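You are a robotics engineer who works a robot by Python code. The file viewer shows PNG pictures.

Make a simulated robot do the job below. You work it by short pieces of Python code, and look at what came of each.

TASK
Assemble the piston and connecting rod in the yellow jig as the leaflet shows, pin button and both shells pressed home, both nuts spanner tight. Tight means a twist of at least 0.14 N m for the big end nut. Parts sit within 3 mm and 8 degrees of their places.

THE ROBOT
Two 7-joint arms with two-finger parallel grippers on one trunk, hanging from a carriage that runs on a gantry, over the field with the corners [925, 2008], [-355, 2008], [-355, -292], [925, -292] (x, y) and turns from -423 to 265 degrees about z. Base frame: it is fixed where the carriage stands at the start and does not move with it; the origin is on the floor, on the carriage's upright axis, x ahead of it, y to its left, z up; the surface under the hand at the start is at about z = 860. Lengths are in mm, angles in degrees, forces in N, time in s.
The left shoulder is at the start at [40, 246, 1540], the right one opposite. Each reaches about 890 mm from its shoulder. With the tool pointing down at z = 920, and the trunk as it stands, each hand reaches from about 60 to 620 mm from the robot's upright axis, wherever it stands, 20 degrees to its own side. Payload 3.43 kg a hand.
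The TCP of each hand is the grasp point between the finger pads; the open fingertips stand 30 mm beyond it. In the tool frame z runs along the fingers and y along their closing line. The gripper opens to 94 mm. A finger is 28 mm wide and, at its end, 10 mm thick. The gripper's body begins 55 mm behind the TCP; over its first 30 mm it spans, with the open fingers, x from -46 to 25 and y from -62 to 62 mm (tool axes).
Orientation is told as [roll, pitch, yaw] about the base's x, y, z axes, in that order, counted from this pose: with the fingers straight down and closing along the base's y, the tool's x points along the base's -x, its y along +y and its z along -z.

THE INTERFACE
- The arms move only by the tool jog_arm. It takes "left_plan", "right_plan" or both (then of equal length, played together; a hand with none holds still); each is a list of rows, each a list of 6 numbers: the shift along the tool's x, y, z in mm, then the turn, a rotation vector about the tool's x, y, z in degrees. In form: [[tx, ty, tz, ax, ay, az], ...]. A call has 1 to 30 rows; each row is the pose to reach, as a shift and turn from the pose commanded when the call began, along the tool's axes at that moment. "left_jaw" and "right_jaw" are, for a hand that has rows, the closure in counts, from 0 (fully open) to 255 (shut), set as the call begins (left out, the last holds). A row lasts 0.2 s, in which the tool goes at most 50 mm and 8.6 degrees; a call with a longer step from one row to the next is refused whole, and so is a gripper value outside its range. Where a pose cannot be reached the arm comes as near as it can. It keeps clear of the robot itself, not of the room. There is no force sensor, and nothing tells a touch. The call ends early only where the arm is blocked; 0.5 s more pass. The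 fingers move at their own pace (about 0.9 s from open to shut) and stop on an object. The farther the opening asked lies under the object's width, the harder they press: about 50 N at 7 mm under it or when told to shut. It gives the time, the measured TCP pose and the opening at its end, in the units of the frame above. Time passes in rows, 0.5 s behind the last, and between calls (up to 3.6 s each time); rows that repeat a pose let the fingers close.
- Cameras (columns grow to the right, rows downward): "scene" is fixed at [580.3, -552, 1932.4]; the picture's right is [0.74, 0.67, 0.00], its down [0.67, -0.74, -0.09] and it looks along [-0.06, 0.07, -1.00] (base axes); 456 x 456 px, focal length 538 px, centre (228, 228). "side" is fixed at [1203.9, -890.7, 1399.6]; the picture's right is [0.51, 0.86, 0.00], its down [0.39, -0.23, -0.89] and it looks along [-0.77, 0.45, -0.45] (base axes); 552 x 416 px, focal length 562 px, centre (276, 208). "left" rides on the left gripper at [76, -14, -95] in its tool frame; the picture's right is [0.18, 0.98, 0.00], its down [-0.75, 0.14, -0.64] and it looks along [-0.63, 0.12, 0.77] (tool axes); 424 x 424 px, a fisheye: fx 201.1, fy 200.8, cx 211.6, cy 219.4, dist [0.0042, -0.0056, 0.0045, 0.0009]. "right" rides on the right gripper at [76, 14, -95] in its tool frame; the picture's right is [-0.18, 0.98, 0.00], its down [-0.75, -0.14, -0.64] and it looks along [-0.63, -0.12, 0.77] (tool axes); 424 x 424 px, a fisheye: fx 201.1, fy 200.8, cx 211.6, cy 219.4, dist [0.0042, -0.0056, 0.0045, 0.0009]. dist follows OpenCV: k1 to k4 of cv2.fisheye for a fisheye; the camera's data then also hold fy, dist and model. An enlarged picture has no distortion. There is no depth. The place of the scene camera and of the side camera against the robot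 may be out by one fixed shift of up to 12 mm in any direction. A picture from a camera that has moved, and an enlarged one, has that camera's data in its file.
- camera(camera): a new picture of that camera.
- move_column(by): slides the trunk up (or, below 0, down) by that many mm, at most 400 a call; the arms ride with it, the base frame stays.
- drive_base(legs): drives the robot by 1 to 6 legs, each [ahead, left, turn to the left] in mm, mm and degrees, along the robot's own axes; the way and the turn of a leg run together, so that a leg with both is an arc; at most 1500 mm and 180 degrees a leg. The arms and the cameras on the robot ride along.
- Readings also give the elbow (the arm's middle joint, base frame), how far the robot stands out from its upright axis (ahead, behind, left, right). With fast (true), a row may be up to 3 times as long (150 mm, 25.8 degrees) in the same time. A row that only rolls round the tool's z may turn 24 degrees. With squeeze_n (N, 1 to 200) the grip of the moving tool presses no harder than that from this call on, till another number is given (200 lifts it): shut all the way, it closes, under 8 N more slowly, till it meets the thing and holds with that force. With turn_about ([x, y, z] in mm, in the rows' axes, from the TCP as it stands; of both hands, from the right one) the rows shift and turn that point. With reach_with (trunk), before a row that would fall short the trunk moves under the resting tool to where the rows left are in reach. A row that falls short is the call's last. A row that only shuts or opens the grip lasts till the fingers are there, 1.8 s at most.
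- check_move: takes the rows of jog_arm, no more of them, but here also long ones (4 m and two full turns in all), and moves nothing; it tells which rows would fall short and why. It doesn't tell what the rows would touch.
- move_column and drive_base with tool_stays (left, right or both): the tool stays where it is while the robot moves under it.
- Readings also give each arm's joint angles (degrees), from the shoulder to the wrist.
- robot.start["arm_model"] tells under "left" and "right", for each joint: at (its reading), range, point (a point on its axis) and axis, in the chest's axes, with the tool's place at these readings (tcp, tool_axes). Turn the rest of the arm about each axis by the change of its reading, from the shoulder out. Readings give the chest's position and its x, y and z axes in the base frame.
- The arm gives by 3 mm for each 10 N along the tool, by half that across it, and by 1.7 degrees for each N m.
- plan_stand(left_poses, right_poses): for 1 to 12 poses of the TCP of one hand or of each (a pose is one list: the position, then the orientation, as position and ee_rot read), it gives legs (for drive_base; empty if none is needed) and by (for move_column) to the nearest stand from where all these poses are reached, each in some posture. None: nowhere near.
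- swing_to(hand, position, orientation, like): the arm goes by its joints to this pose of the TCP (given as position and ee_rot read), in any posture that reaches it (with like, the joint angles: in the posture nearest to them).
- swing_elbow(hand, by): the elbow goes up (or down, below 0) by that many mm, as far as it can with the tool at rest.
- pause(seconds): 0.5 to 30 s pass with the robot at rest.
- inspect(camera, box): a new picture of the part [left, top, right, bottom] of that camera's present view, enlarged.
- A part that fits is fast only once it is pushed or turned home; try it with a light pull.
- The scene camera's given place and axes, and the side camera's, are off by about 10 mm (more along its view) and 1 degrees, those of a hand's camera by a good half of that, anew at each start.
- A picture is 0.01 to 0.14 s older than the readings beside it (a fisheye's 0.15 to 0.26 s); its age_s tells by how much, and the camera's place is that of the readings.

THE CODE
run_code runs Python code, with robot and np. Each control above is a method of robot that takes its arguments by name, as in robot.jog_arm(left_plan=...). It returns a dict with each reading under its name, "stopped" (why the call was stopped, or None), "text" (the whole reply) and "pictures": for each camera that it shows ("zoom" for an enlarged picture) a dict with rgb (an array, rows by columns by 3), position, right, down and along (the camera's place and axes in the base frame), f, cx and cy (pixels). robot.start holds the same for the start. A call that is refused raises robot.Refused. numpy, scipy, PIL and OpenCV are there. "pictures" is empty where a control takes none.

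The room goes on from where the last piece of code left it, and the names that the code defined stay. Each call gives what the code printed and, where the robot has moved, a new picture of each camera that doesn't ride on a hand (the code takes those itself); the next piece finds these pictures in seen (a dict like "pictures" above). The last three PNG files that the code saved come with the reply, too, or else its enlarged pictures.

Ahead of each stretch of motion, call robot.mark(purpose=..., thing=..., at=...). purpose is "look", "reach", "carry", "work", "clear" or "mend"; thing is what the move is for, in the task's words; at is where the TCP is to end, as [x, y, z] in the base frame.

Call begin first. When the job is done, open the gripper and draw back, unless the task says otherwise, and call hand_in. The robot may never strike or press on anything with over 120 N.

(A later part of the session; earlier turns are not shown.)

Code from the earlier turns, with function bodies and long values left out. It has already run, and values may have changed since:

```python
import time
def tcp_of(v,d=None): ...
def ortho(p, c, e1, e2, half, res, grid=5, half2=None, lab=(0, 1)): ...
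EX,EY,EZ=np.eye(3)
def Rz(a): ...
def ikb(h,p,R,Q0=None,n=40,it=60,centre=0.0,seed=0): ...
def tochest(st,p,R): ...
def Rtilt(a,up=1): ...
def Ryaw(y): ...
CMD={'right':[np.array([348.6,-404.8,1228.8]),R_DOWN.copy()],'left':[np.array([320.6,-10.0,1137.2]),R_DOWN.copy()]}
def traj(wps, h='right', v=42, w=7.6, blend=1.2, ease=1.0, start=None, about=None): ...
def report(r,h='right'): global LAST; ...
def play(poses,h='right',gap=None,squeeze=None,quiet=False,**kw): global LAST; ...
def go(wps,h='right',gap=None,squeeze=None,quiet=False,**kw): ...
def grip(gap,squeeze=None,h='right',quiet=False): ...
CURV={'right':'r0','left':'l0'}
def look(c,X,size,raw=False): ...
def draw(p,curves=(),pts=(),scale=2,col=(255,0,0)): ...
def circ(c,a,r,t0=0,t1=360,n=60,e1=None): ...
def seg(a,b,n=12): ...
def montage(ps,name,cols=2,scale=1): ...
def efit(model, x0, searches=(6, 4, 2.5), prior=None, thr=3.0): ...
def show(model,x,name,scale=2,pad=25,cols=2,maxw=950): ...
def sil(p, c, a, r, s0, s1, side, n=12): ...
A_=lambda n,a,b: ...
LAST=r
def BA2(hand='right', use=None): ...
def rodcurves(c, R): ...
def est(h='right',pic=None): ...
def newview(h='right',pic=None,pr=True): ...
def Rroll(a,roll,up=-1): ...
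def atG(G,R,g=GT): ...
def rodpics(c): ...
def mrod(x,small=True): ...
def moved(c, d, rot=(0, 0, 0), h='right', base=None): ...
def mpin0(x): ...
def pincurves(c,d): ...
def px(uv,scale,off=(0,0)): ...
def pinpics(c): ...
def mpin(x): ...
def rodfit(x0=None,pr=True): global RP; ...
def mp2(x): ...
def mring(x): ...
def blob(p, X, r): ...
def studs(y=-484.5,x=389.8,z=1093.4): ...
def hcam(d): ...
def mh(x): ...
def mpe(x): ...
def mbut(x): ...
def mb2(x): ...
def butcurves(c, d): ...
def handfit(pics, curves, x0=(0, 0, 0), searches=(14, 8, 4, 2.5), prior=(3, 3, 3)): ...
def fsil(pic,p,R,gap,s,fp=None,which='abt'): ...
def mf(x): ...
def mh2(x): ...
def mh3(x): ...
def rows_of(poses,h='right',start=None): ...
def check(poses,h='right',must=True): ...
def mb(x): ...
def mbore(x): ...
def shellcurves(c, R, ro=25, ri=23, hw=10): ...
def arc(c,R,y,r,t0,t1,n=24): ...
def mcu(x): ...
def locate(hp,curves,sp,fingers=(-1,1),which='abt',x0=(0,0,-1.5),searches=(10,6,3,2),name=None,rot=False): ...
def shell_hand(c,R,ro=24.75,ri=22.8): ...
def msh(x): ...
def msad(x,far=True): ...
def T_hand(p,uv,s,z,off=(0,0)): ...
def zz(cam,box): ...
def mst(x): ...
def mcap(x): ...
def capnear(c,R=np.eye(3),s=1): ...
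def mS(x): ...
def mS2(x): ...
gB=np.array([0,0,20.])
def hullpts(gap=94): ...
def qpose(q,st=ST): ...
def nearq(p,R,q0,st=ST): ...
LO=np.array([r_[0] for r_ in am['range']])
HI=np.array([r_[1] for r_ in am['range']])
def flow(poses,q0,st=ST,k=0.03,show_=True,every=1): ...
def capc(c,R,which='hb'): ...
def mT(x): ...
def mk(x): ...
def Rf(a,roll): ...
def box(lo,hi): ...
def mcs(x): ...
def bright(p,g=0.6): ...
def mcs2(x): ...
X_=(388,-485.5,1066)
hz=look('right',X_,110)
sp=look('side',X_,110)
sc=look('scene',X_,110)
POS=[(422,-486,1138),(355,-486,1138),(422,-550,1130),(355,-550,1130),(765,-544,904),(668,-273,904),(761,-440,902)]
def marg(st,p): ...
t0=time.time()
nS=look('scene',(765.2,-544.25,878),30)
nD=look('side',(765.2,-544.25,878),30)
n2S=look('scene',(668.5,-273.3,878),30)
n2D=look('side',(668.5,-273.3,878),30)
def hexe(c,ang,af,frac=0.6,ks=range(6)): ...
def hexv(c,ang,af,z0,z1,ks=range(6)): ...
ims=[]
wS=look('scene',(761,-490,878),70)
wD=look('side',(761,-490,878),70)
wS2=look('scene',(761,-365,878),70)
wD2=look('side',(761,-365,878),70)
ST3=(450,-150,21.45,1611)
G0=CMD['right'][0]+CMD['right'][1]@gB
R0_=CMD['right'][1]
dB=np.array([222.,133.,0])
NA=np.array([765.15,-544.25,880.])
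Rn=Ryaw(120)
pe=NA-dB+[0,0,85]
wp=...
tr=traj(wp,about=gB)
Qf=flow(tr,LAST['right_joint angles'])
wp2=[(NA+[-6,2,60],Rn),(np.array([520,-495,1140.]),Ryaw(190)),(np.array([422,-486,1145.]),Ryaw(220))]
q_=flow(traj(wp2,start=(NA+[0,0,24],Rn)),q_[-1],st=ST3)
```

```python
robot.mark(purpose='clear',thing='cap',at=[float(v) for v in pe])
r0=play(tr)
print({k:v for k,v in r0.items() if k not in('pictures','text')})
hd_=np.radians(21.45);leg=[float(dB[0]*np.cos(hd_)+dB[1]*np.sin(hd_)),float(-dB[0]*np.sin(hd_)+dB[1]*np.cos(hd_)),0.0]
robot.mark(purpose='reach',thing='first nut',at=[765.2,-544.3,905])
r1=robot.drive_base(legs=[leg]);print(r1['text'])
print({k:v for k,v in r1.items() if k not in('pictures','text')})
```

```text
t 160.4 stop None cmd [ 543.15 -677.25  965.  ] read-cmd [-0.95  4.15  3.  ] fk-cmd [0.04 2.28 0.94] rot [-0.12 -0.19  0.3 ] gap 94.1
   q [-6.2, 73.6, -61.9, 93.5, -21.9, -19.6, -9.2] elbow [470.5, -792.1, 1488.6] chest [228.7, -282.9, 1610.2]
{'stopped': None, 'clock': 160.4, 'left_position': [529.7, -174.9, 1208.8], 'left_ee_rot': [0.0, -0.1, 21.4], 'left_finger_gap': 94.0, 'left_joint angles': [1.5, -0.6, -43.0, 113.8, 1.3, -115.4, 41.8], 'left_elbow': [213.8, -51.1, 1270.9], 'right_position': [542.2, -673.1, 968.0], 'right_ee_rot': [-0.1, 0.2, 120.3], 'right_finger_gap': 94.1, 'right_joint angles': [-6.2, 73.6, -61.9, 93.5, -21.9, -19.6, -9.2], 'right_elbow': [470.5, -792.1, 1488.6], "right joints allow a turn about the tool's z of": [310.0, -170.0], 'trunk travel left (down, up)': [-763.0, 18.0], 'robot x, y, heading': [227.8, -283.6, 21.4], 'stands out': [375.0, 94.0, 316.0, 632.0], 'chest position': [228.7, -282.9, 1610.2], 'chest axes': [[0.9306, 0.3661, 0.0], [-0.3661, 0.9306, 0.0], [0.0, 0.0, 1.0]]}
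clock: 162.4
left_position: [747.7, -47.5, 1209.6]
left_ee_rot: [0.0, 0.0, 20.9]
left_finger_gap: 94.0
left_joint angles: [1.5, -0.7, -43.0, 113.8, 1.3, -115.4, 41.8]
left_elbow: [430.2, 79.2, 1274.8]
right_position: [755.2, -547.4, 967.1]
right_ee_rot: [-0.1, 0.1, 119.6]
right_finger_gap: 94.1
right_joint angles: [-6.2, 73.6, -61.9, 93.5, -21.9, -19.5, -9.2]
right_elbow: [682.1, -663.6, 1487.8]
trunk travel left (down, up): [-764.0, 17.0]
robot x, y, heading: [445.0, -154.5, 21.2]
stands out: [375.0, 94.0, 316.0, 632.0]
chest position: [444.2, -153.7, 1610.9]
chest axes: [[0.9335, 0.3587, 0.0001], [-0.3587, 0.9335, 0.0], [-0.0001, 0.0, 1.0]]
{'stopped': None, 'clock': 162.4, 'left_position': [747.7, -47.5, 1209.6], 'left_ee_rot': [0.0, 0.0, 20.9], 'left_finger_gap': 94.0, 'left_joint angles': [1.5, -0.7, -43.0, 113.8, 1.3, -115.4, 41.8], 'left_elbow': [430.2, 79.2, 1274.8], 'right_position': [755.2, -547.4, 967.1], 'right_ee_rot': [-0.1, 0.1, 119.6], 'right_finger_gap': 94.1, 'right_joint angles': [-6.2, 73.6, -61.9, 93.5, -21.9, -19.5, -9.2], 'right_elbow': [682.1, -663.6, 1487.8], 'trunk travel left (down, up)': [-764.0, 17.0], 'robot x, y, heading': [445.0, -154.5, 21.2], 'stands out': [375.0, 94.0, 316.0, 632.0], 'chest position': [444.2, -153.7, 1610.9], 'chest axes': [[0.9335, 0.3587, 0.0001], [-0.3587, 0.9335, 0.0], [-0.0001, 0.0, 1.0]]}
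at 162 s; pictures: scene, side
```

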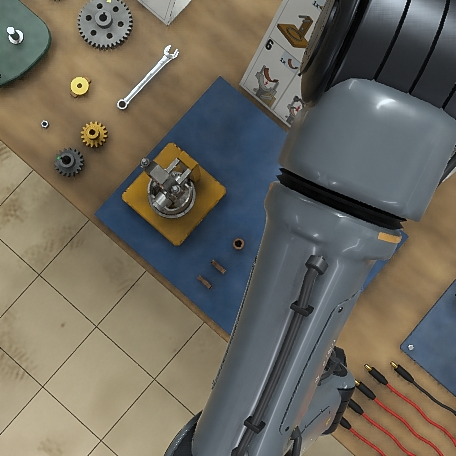

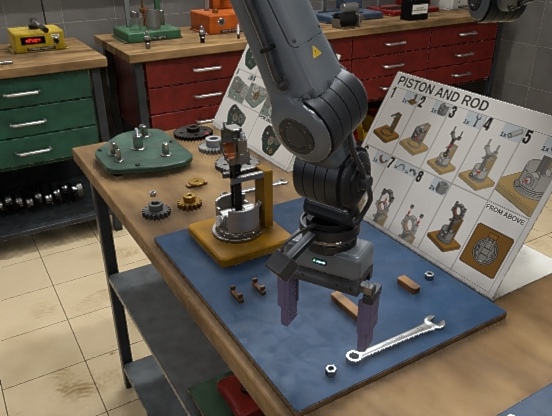

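```python
LAST=r1;dh=-0.5
CMD['right']=[np.array([444.3,-153.9,1610.2])+Rz(dh)@(CMD['right'][0]-[228.6,-282.9,1610.2]),Rz(dh)@CMD['right'][1]]
ST=(444.4,-154.0,21.0,1611);report(r1)
S_,a,b=studs(y=-486,x=388.6)
gD=look('side',(388.6,-486,1072),90);gS=look('scene',(388.6,-486,1080),90)
def mtop(x):
    c=x[:3];R=Rz(x[3]);u,w,n=R.T;h_,hl,hw,hb=x[4:8];o=[]
    for s in(-1,1):
        o+=[(gS,circ(c+u*s*33.68+n*hb,n,7.0,-100,100,e1=-w*0.5+u*s*0.86)),(gS,seg(c+n*h_+u*s*hl-w*7,c+n*h_+u*s*hl+w*7)),(gS,seg(c+n*h_+w*s*hw-u*8,c+n*h_+w*s*hw+u*8))]
        o+=[(gD,seg(c+n*h_+u*s*hl-w*7,c+n*h_+u*s*hl+w*7)),(gD,seg(c+n*h_+w*s*hw-u*8,c+n*h_+w*s*hw+u*8))]
    o+=[(gD,circ(c+u*33.68+n*hb,n,7.0,-70,70,e1=Rz(-26)[:,0])),(gD,seg(c-u*22.8-w*9,c-u*22.8+w*9))]
    return o
xt=efit(mtop,[388.6,-486,1058.3,0,34.2,13,10,20],(6,4,2),prior=(2,2,1,2,1,1,1,.3),thr=1.5)
a=ortho(gD,(398,xt[1]-11,1072),EX,EZ,45,0.09,half2=32);b=ortho(gS,(388.6,-486,xt[2]+xt[4]),EX,EY,45,0.09,half2=32)
montage([a,b],'v.png',2);show(mtop,xt,'f1.png',maxw=800)
```

```text
t 162.4 stop None cmd [ 755.4  -550.98  965.  ] read-cmd [-0.2   3.58  2.1 ] fk-cmd [0.12 3.04 1.66] rot [-0.04 -0.14  0.1 ] gap 94.1
   q [-6.2, 73.6, -61.9, 93.5, -21.9, -19.5, -9.2] elbow [682.1, -663.6, 1487.8] chest [444.2, -153.7, 1610.9]
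stud [ 354.63 -485.78 1093.17] 0.21
stud [ 422.27 -486.64 1093.53] 0.24
fit [ 388.54 -486.26 1058.4    -0.36   34.28   14.05   10.09   22.06] sd [0.04 0.04 0.09 0.07 0.12 0.07 0.06 0.11] n 220 med 0.22
at 162 s; pictures: v.png, f1.png
```

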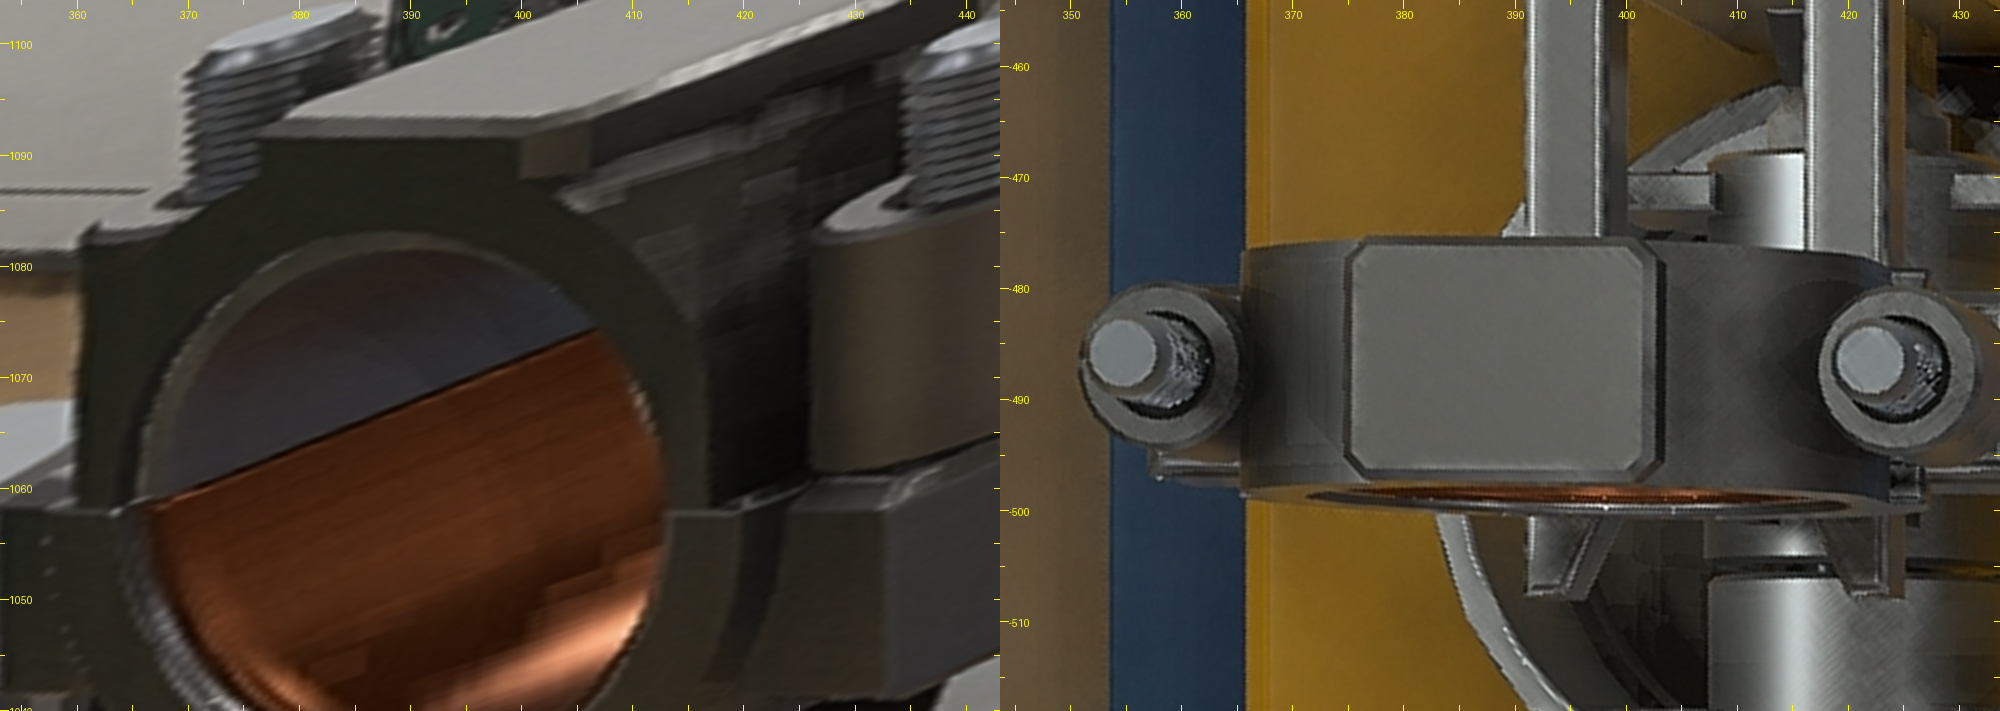

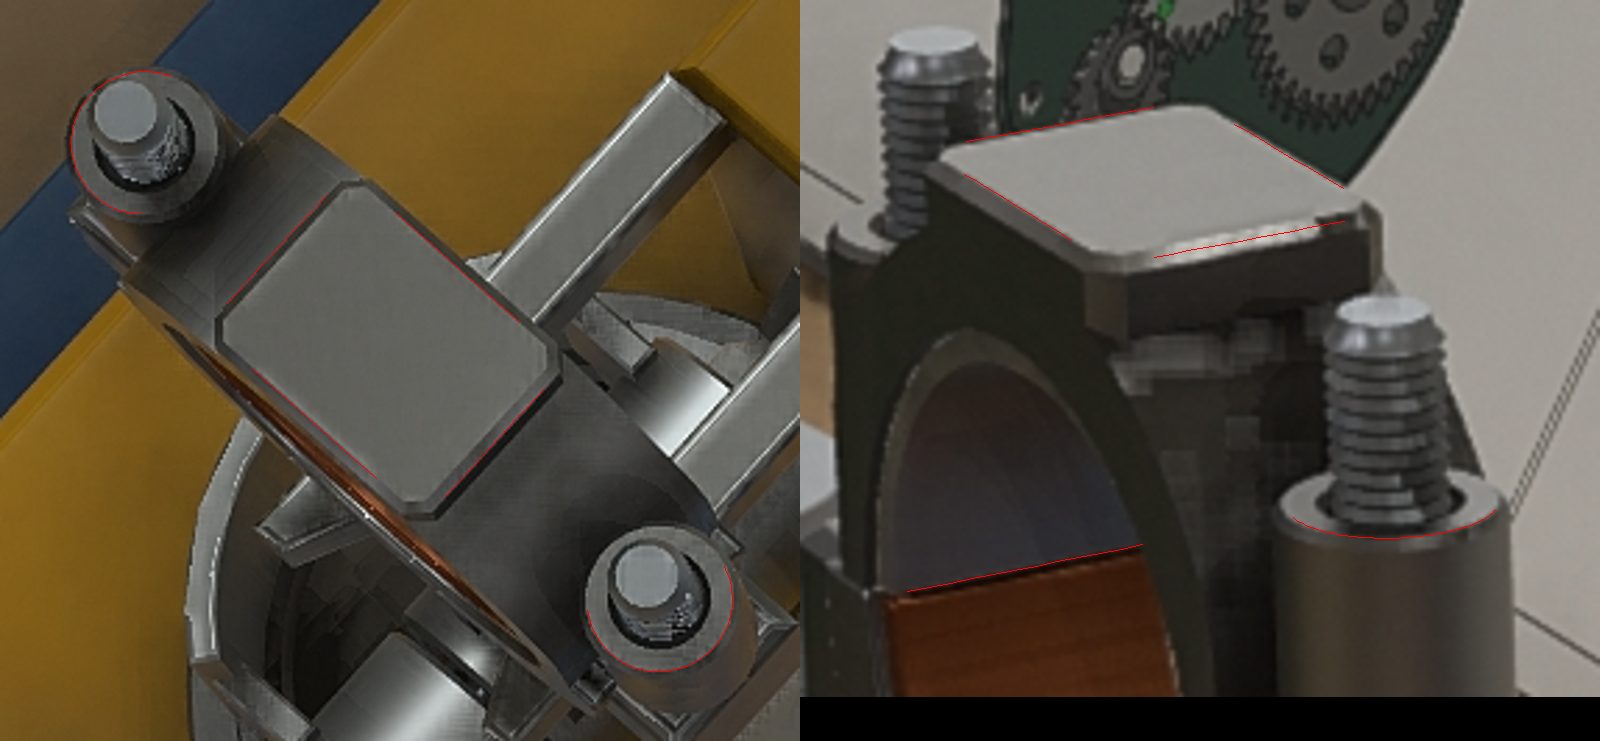

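```python
SA,SB=S_[1].copy(),S_[0].copy()
Rn=Ryaw(120)
tgt=np.array([765.15,-544.25,918.])-[0,2.7,1.0]
go([(tgt+[0,0,14],Rn,18),(tgt+[0,0,2],Rn,10),(tgt,Rn,2)],gap=26)
def nutc(c,ang,ks=range(6),hole=True): return hexe(c,ang,12.2,0.7,ks)+([circ(c,EZ,4.35)] if hole else [])
hp=newview();hz=look('right',NA+[0,0,3],50);sp=look('side',NA+[0,0,8],70)
T=locate(hz,nutc(NA,30),sp,name='loc.png',x0=(0.3,-0.3,-1),which='abt',searches=(12,8,5,3))
montage([hp,hz,sp],'v.png',3,1.2)
```

```text
t 164.0 stop None cmd [ 765.15 -546.95  917.  ] read-cmd [-0.45  1.45  1.8 ] fk-cmd [0.71 2.17 2.75] rot [0.09 0.05 0.1 ] gap 26.6
   q [-3.5, 65.2, -62.3, 81.9, -22.5, -17.2, -14.2] elbow [679.3, -642.5, 1440.5] chest [444.6, -153.4, 1610.9]
r59 est [ 765.21 -545.26  919.31] est-cmd [0.06 1.69 2.31] [ 0.09 -0.02  0.16]
fit [ 1.86  0.1  -1.42] sd [0.06 0.07 0.13] n 112 med 0.42
TCP [ 767.07 -545.16  917.89] minus cmd [1.92 1.79 0.89]
at 164 s; pictures: scene, side, loc.png, v.png
```

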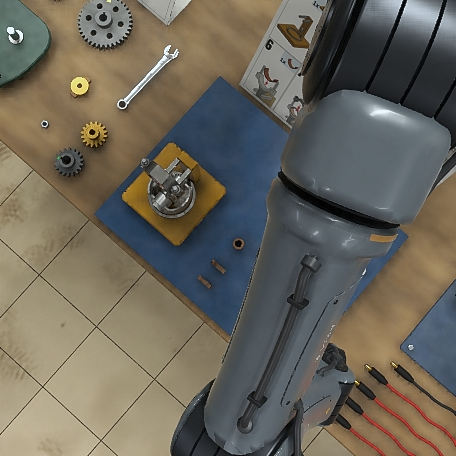

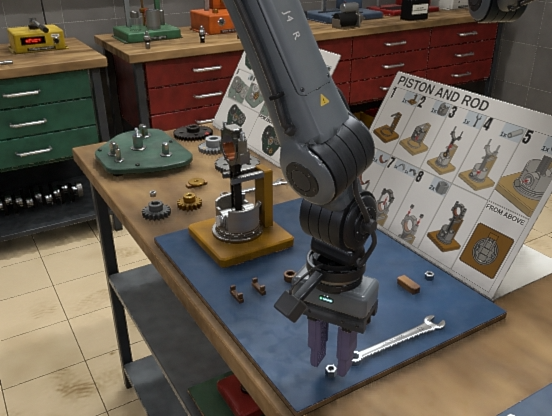

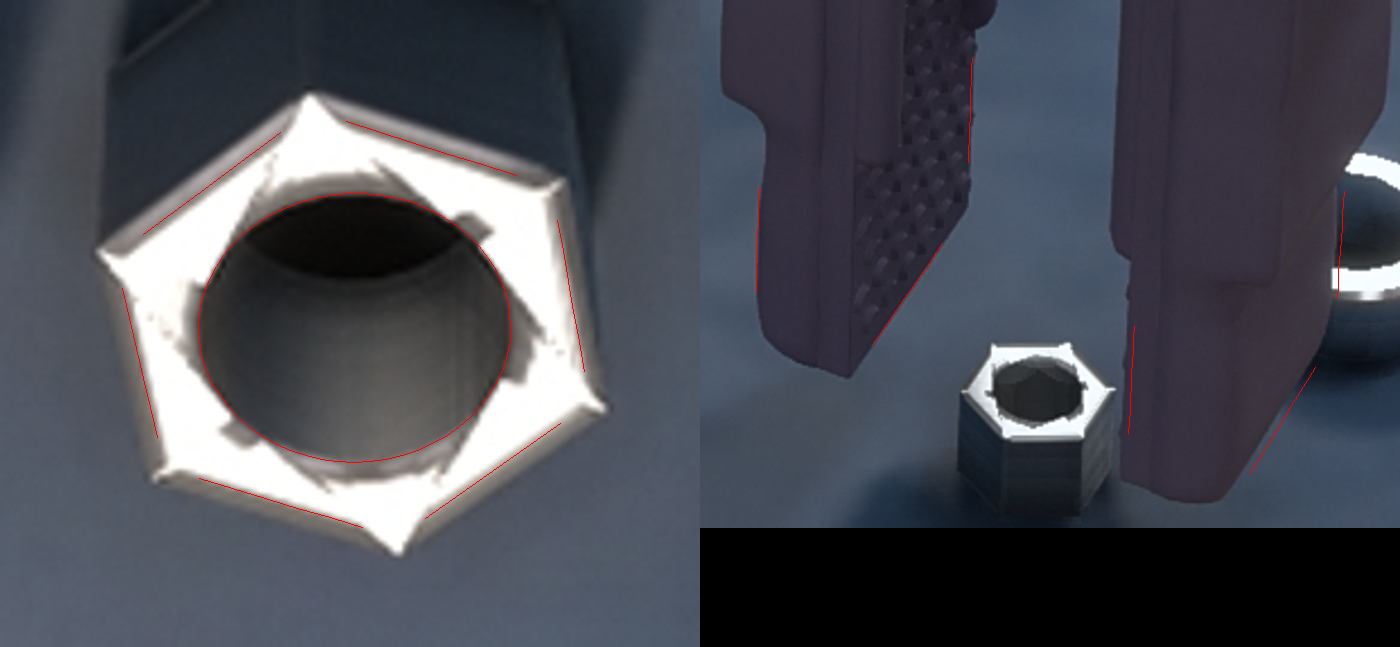

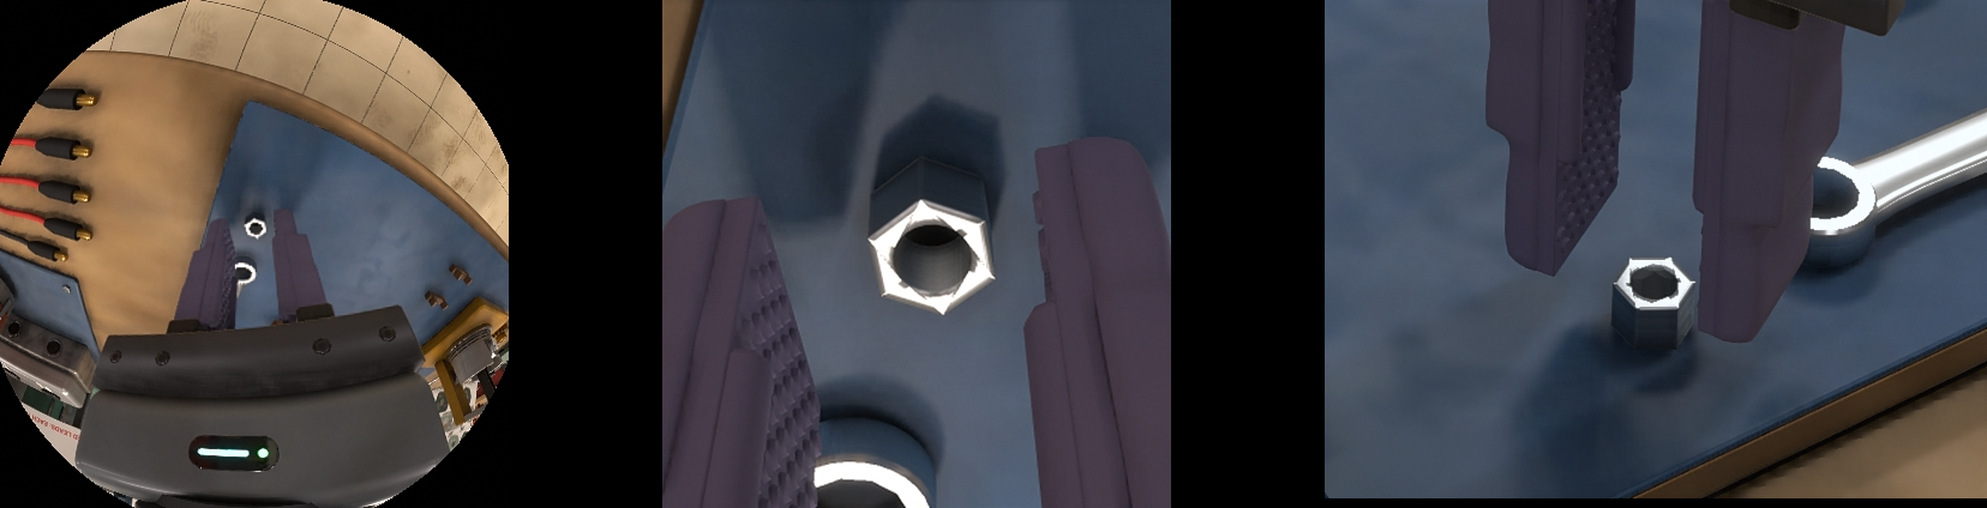

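```python
tgt=CMD['right'][0]+np.array([765.15,-544.25,904.6])-T
go([(tgt+[0,0,2],Rn,7),(tgt,Rn,2)])
hp=newview();hz=look('right',NA+[0,0,3],50);sp=look('side',NA+[0,0,3],70)
T=locate(hz,nutc(NA,30),sp,name='loc.png',x0=(1.5,0,-1.4),which='abt',searches=(10,6,4,3))
```

```text
t 165.0 stop None cmd [ 763.23 -546.04  903.71] read-cmd [0.27 3.24 2.29] fk-cmd [0.69 3.92 1.77] rot [0.09 0.05 0.1 ] gap 26.6
   q [-3.1, 62.7, -62.6, 78.7, -22.0, -16.7, -15.5] elbow [676.4, -639.3, 1429.0] chest [444.5, -153.3, 1610.9]
r60 est [ 763.37 -542.93  905.59] est-cmd [0.15 3.12 1.88] [0.13 0.03 0.12]
fit [ 1.67 -0.77 -0.44] sd [0.06 0.09 0.15] n 103 med 0.45
TCP [ 765.04 -543.7   905.15] minus cmd [1.81 2.34 1.43]
at 165 s; pictures: scene, side, loc.png
```

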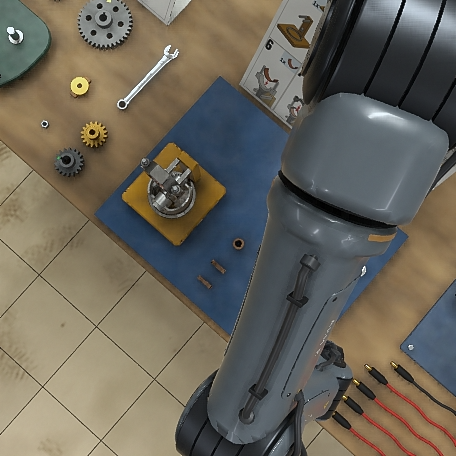

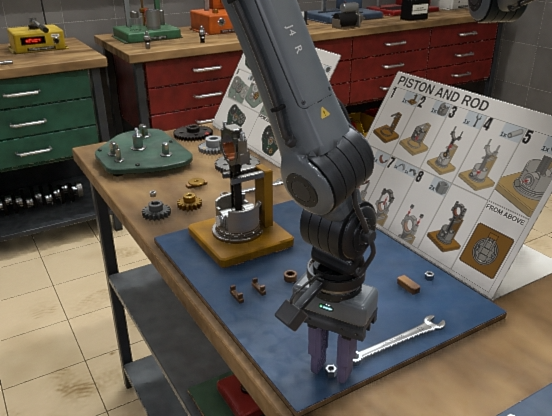

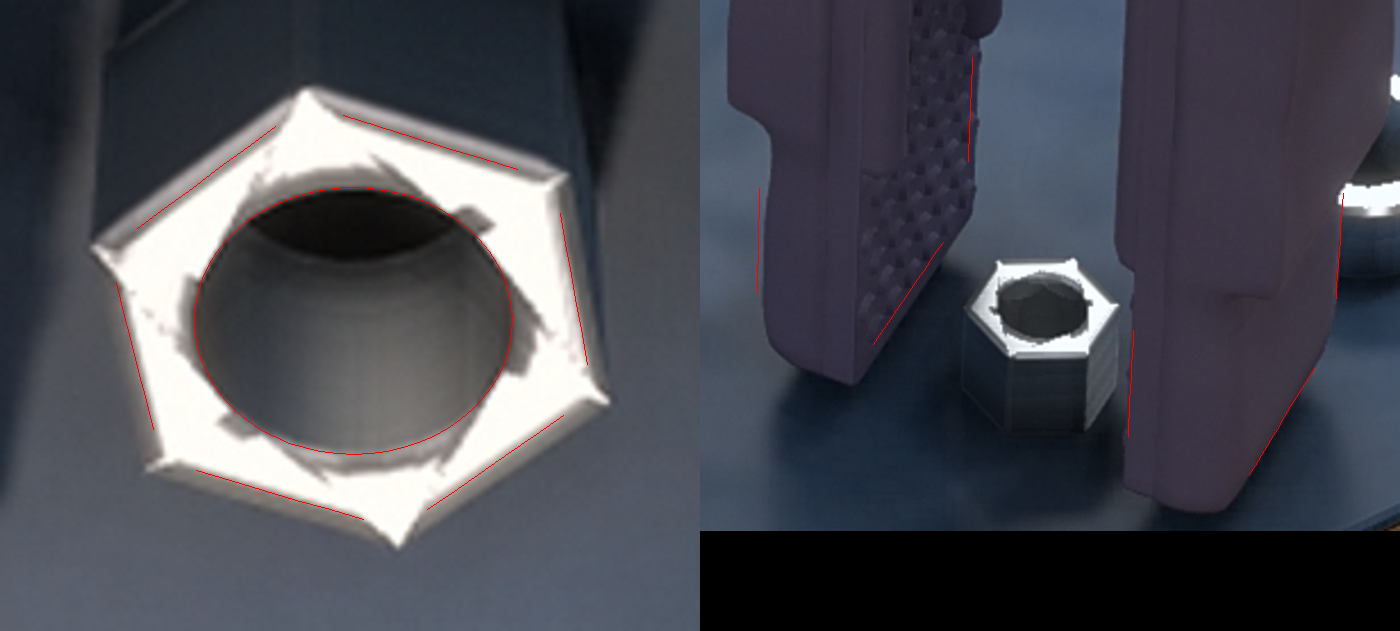

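```python
grip(0,20)
hp=newview();hz=look('right',NA+[0,0,3],50);sp=look('side',NA+[0,0,3],70)
T=locate(hz,nutc(NA,30,ks=[1,2,4,5]),sp,x0=(1.5,-0.5,-1),which='abt',searches=(10,6,4,3))
Tp,TR=tcp_of(CURV['right']);nutT=TR.T@(NA-T);print('nut top in tool',nutT)
hz0=hz
p0=CMD['right'][0].copy();Ry=Ryaw(215)
pe=np.array([422.3,-486.6,1137.])-[1.0,1.8,1.0]
wp=[(p0+[0,0,16],Rn,18),(p0+[-25,6,60],Ryaw(128),40),(np.array([500,-495,1142.]),Ryaw(196),44),(pe+[8,0,7],Ry,36),(pe+[0,0,3],Ry,10),(pe,Ry,2.5)]
tr=traj(wp);print(len(tr));check(tr)
robot.mark(purpose='carry',thing='first nut',at=[422.3,-486.6,1128])
play(tr)
print(LAST["right joints allow a turn about the tool's z of"])
hp=newview();X_=SA+[0,0,6];hz=look('right',X_,60);sp=look('side',X_,70);sc=look('scene',X_,90)
montage([hp,hz,sp,sc],'v.png',2,1.6)
```

```text
t 166.5 stop None cmd [ 763.23 -546.04  903.71] read-cmd [0.37 3.24 2.19] fk-cmd [0.84 3.75 1.83] rot [0.09 0.05 0.1 ] gap 12.5
   q [-3.1, 62.7, -62.6, 78.7, -22.0, -16.7, -15.5] elbow [676.4, -639.3, 1429.0] chest [444.6, -153.4, 1610.9]
r61 est [ 763.46 -542.99  905.57] est-cmd [0.23 3.06 1.86] [0.12 0.02 0.12]
fit [ 1.17 -0.29 -2.13] sd [0.06 0.11 0.18] n 96 med 0.78
TCP [ 764.62 -543.27  903.44] minus cmd [ 1.4   2.77 -0.27]
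nut top in tool [ 1.16  0.05 23.44]
17
every row is in reach
t 170.3 stop None cmd [ 421.3 -488.4 1136. ] read-cmd [0.1 3.  0. ] fk-cmd [ 0.61  2.31 -0.03] rot [-0.22 -0.03  0.  ] gap 12.5
   q [-40.7, 71.8, -93.9, 130.1, 62.6, -38.1, -152.3] elbow [600.5, -693.4, 1509.8] chest [444.6, -153.4, 1610.9]
[320.0, -20.0]
r62 est [ 421.6  -486.11 1136.17] est-cmd [0.3  2.29 0.17] [-0.14  0.03  0.05]
at 170 s; pictures: scene, side, v.png
```

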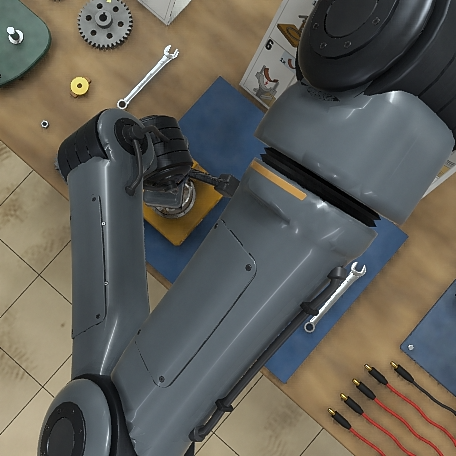

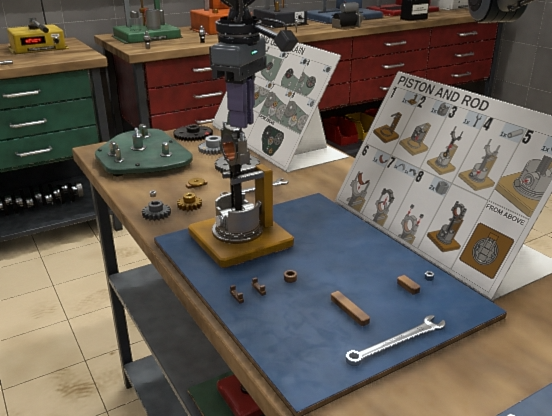

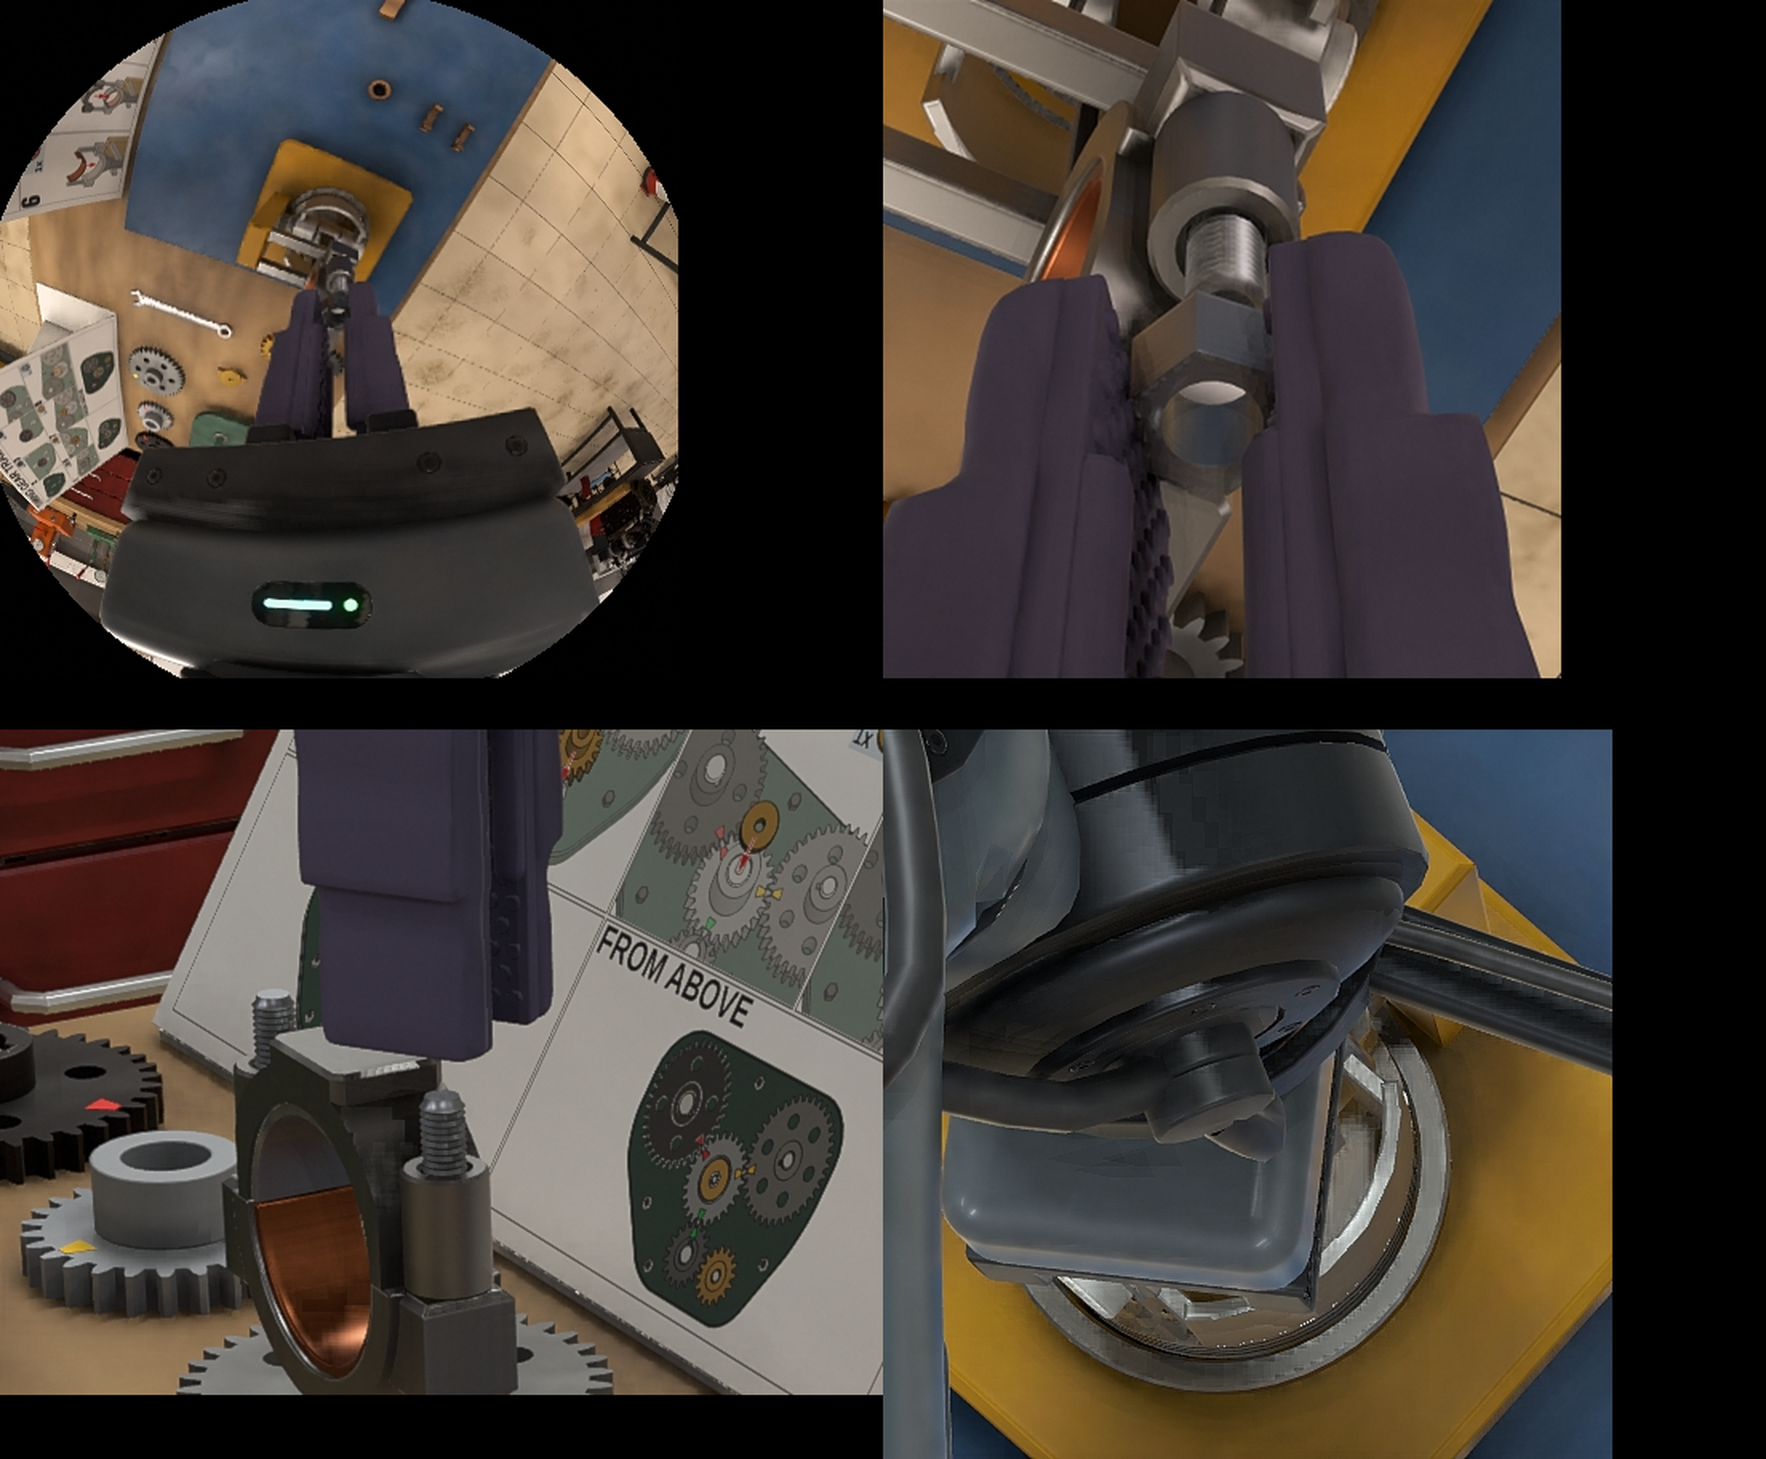

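```python
def studc(S,zlo=-11,zhi=-3,ring=True):
    def f(q):
        d=q['position']-S;d[2]=0;d/=np.linalg.norm(d)
        o=[sil(q,S,EZ,3.85,zlo,zhi,k) for k in(-1,1)]+[sil(q,S,EZ,7.62,-33,-17,k) for k in(-1,1)]
        if ring: o+=[circ([S[0],S[1],1080.4],EZ,7.0,-80,80,e1=d),circ([S[0],S[1],1080.4],EZ,4.86,-60,60,e1=d)]
        return o
    return f
def studside(sp,S,zlo=-11,zhi=-3):
    def m(x):
        s=S+x[0]*np.array([0.46,0.888,0]);return [(sp,sil(sp,s,EZ,3.8,zlo,zhi,k)) for k in(-1,1)]
    return efit(m,[0.],(5,3),thr=1.0)[0]
print('stud side shift',studside(sp,SA))
T=locate(hz,studc(SA),sp,name='loc.png',x0=(1,0,-1),which='abt',fingers=(-1,1),searches=(14,10,6,4,3))
Tp,TR=tcp_of(CURV['right']);hq=dict(hz);hq['position']=hz['position']+T-Tp;hq['_g']=hz['_g']
def mn(x):
    c=x[:3];a=x[3];d=TR[:,0]
    return [(hq,c_) for c_ in hexe(c,a,13,0.7,ks=[0,1])+hexe(c-[0,0,10],a,13,0.7,ks=[0,1])+[circ(c,EZ,4.35)]]
n0=T+TR@nutT;xn=efit(mn,[*n0,5],(6,4,2),prior=(1,1,1,2),thr=1.);show(mn,xn,'f1.png',maxw=600)
print('nut in tool',TR.T@(xn[:3]-T),'nut-stud',xn[:3]-SA)
```

```text
fit [-0.11] sd [0.08] n 21 med 0.35
stud side shift -0.10590670797351562
fit [-0.64  0.2  -0.51] sd [0.05 0.03 0.09] n 181 med 0.26
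TCP [ 420.97 -485.91 1135.66] minus cmd [-0.33  2.49 -0.34]
fit [ 422.31 -485.18 1112.74    5.21] sd [0.34 0.16 0.6  1.11] n 64 med 0.13
nut in tool [ 1.56  0.14 22.92] nut-stud [ 0.03  1.46 19.21]
at 170 s; pictures: loc.png, f1.png
```

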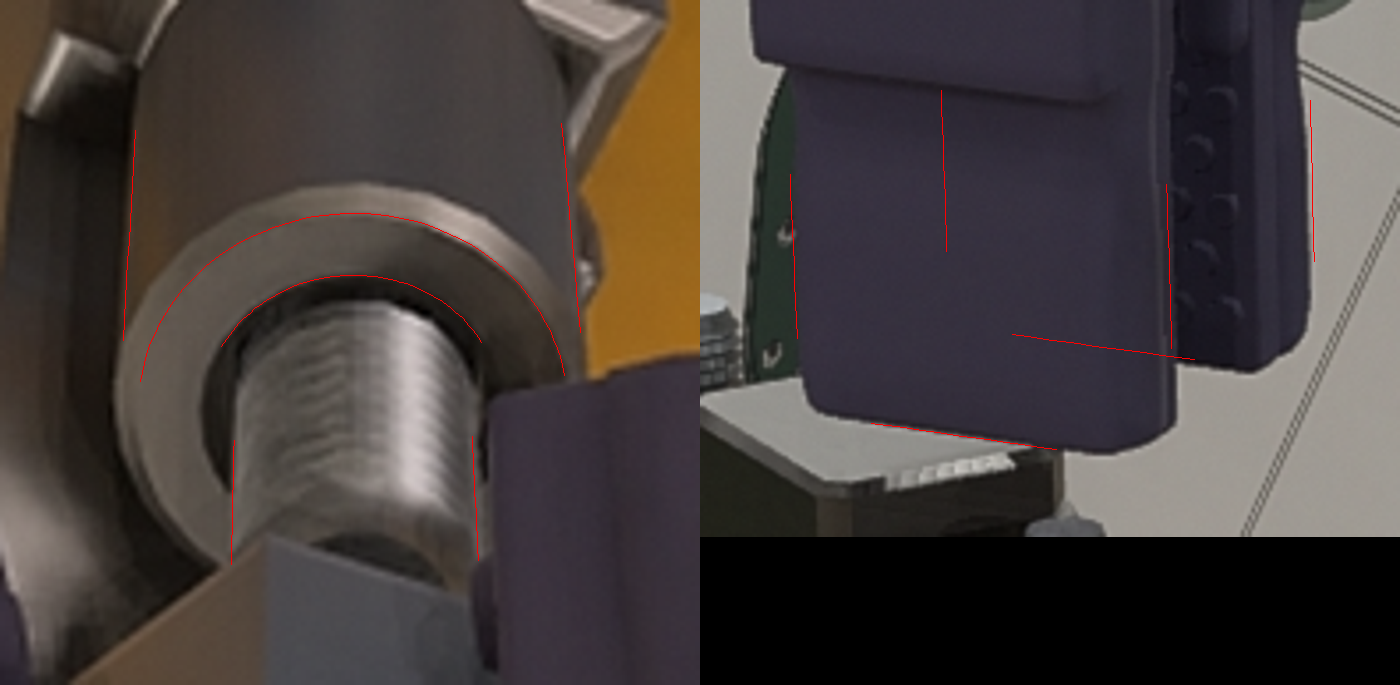

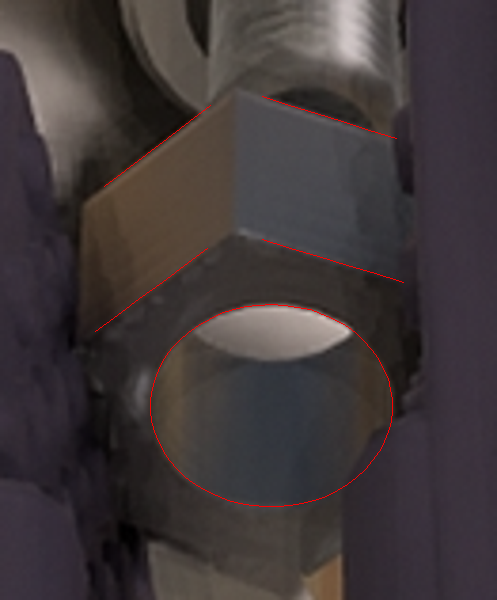

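```python
h6=look('right',xn[:3]-[0,0,4],30);h6['position']=h6['position']+T-Tp
V0=tcp_of(hz0['vid'])
def topfit(pic,Tp_,TR_,x0,ks_top,ks_bot,name):
    def m(x):
        c=Tp_+TR_@x[:3];a=np.degrees(np.arctan2(TR_[1,0],TR_[0,0]))-30+x[3]
        return [(pic,c_) for c_ in hexe(c-[0,0,0.4],a,13,0.7,ks=ks_top)+hexe(c-[0,0,9.6],a,13,0.7,ks=ks_bot)+[circ(c-[0,0,.5],EZ,x[4]),circ(c-[0,0,9.5],EZ,x[4],150,210,e1=-TR_[:,0]*-1*-1*-1)]]
    x=efit(m,x0,(8,5,3),prior=(3,3,3,3,.3),thr=0.7);return x,m
xa,ma=topfit(h6,T,TR,[1.3,0.1,23.2,0,4.3],[0,1,3,4],[0,1],'a')
xb_,mb_=topfit(hz0,V0[0],V0[1],[1.3,0.1,23.2,0,4.3],[0,1,3,4],[0,1],'b')
montage([draw(bright(h6,.7),[m_[1] for m_ in ma(xa)],scale=2.2),draw(hz0,[m_[1] for m_ in mb_(xb_)],scale=2.2)],'v.png',2)
```

```text
fit [ 3.7   0.52 19.55  0.08  4.08] sd [0.37 0.08 0.6  1.36 0.02] n 118 med 0.23
fit [ 2.82  0.38 20.79 -0.55  4.11] sd [0.48 0.11 0.78 1.39 0.04] n 101 med 0.25
at 170 s; pictures: v.png
```

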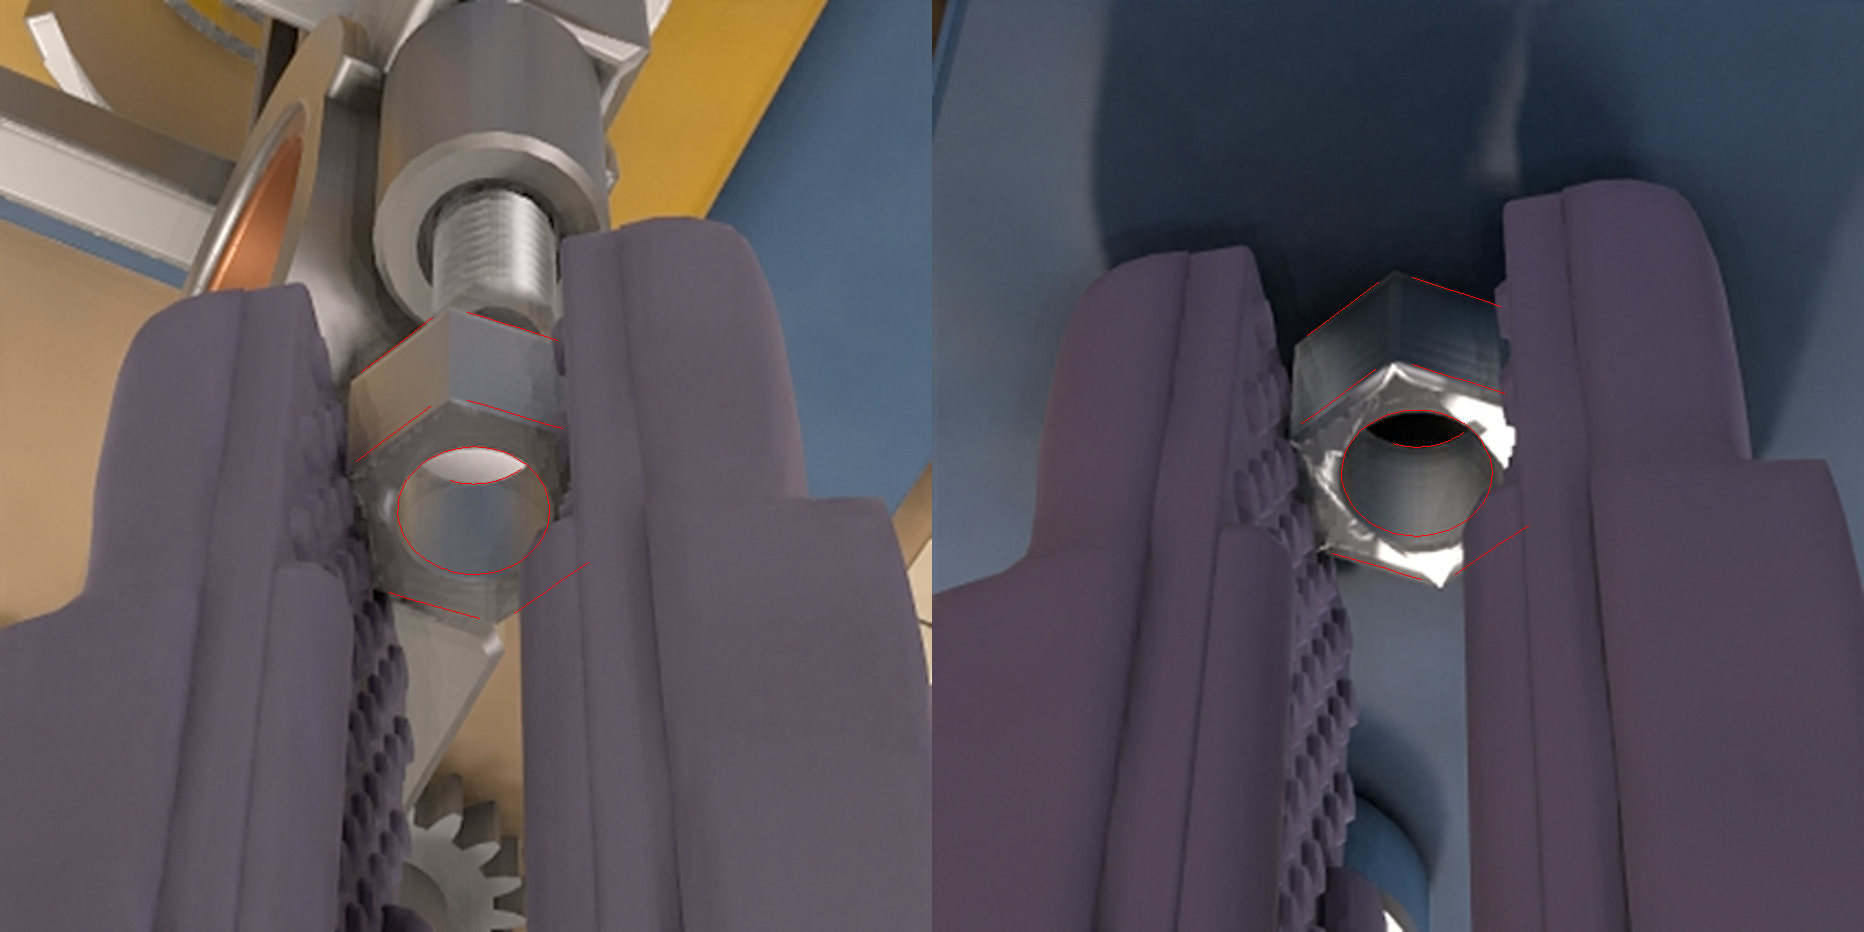

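```python
nutT=np.array([0.85,0.05,23.9]);p0,R0_=CMD['right']
tgt=p0+[0.5,-1.27,-10.3]
play([(tgt+[0,0,7],R0_),(tgt+[0,0,4],R0_),(tgt+[0,0,2],R0_),(tgt+[0,0,0.7],R0_),(tgt,R0_)])
hp=newview();X_=SA+[0,0,0];hz=look('right',X_,45);sp=look('side',X_,70)
T=locate(hz,studc(SA,-11,-6),sp,name='loc.png',x0=(-0.5,0.2,-0.5),which='abt',fingers=(-1,1),searches=(10,6,4,3))
print('nut-stud',T+tcp_of(CURV['right'])[1]@nutT-SA)
montage([bright(hz,.8),sp],'v.png',2,1.7)
```

```text
t 171.6 stop None cmd [ 421.8  -489.67 1125.7 ] read-cmd [-0.7   2.57  0.  ] fk-cmd [-0.59  2.58  0.38] rot [-0.22 -0.03 -0.1 ] gap 12.5
   q [-39.9, 71.2, -93.4, 128.4, 60.7, -38.5, -150.4] elbow [597.0, -690.7, 1506.2] chest [444.5, -153.4, 1610.9]
r63 est [ 421.39 -486.91 1125.84] est-cmd [-0.41  2.76  0.14] [-0.18  0.01  0.01]
fit [-0.91  0.36 -1.73] sd [0.09 0.05 0.18] n 101 med 0.61
TCP [ 420.48 -486.56 1124.11] minus cmd [-1.32  3.11 -1.59]
nut-stud [-1.07  0.45  6.68]
at 172 s; pictures: scene, side, loc.png, v.png
```

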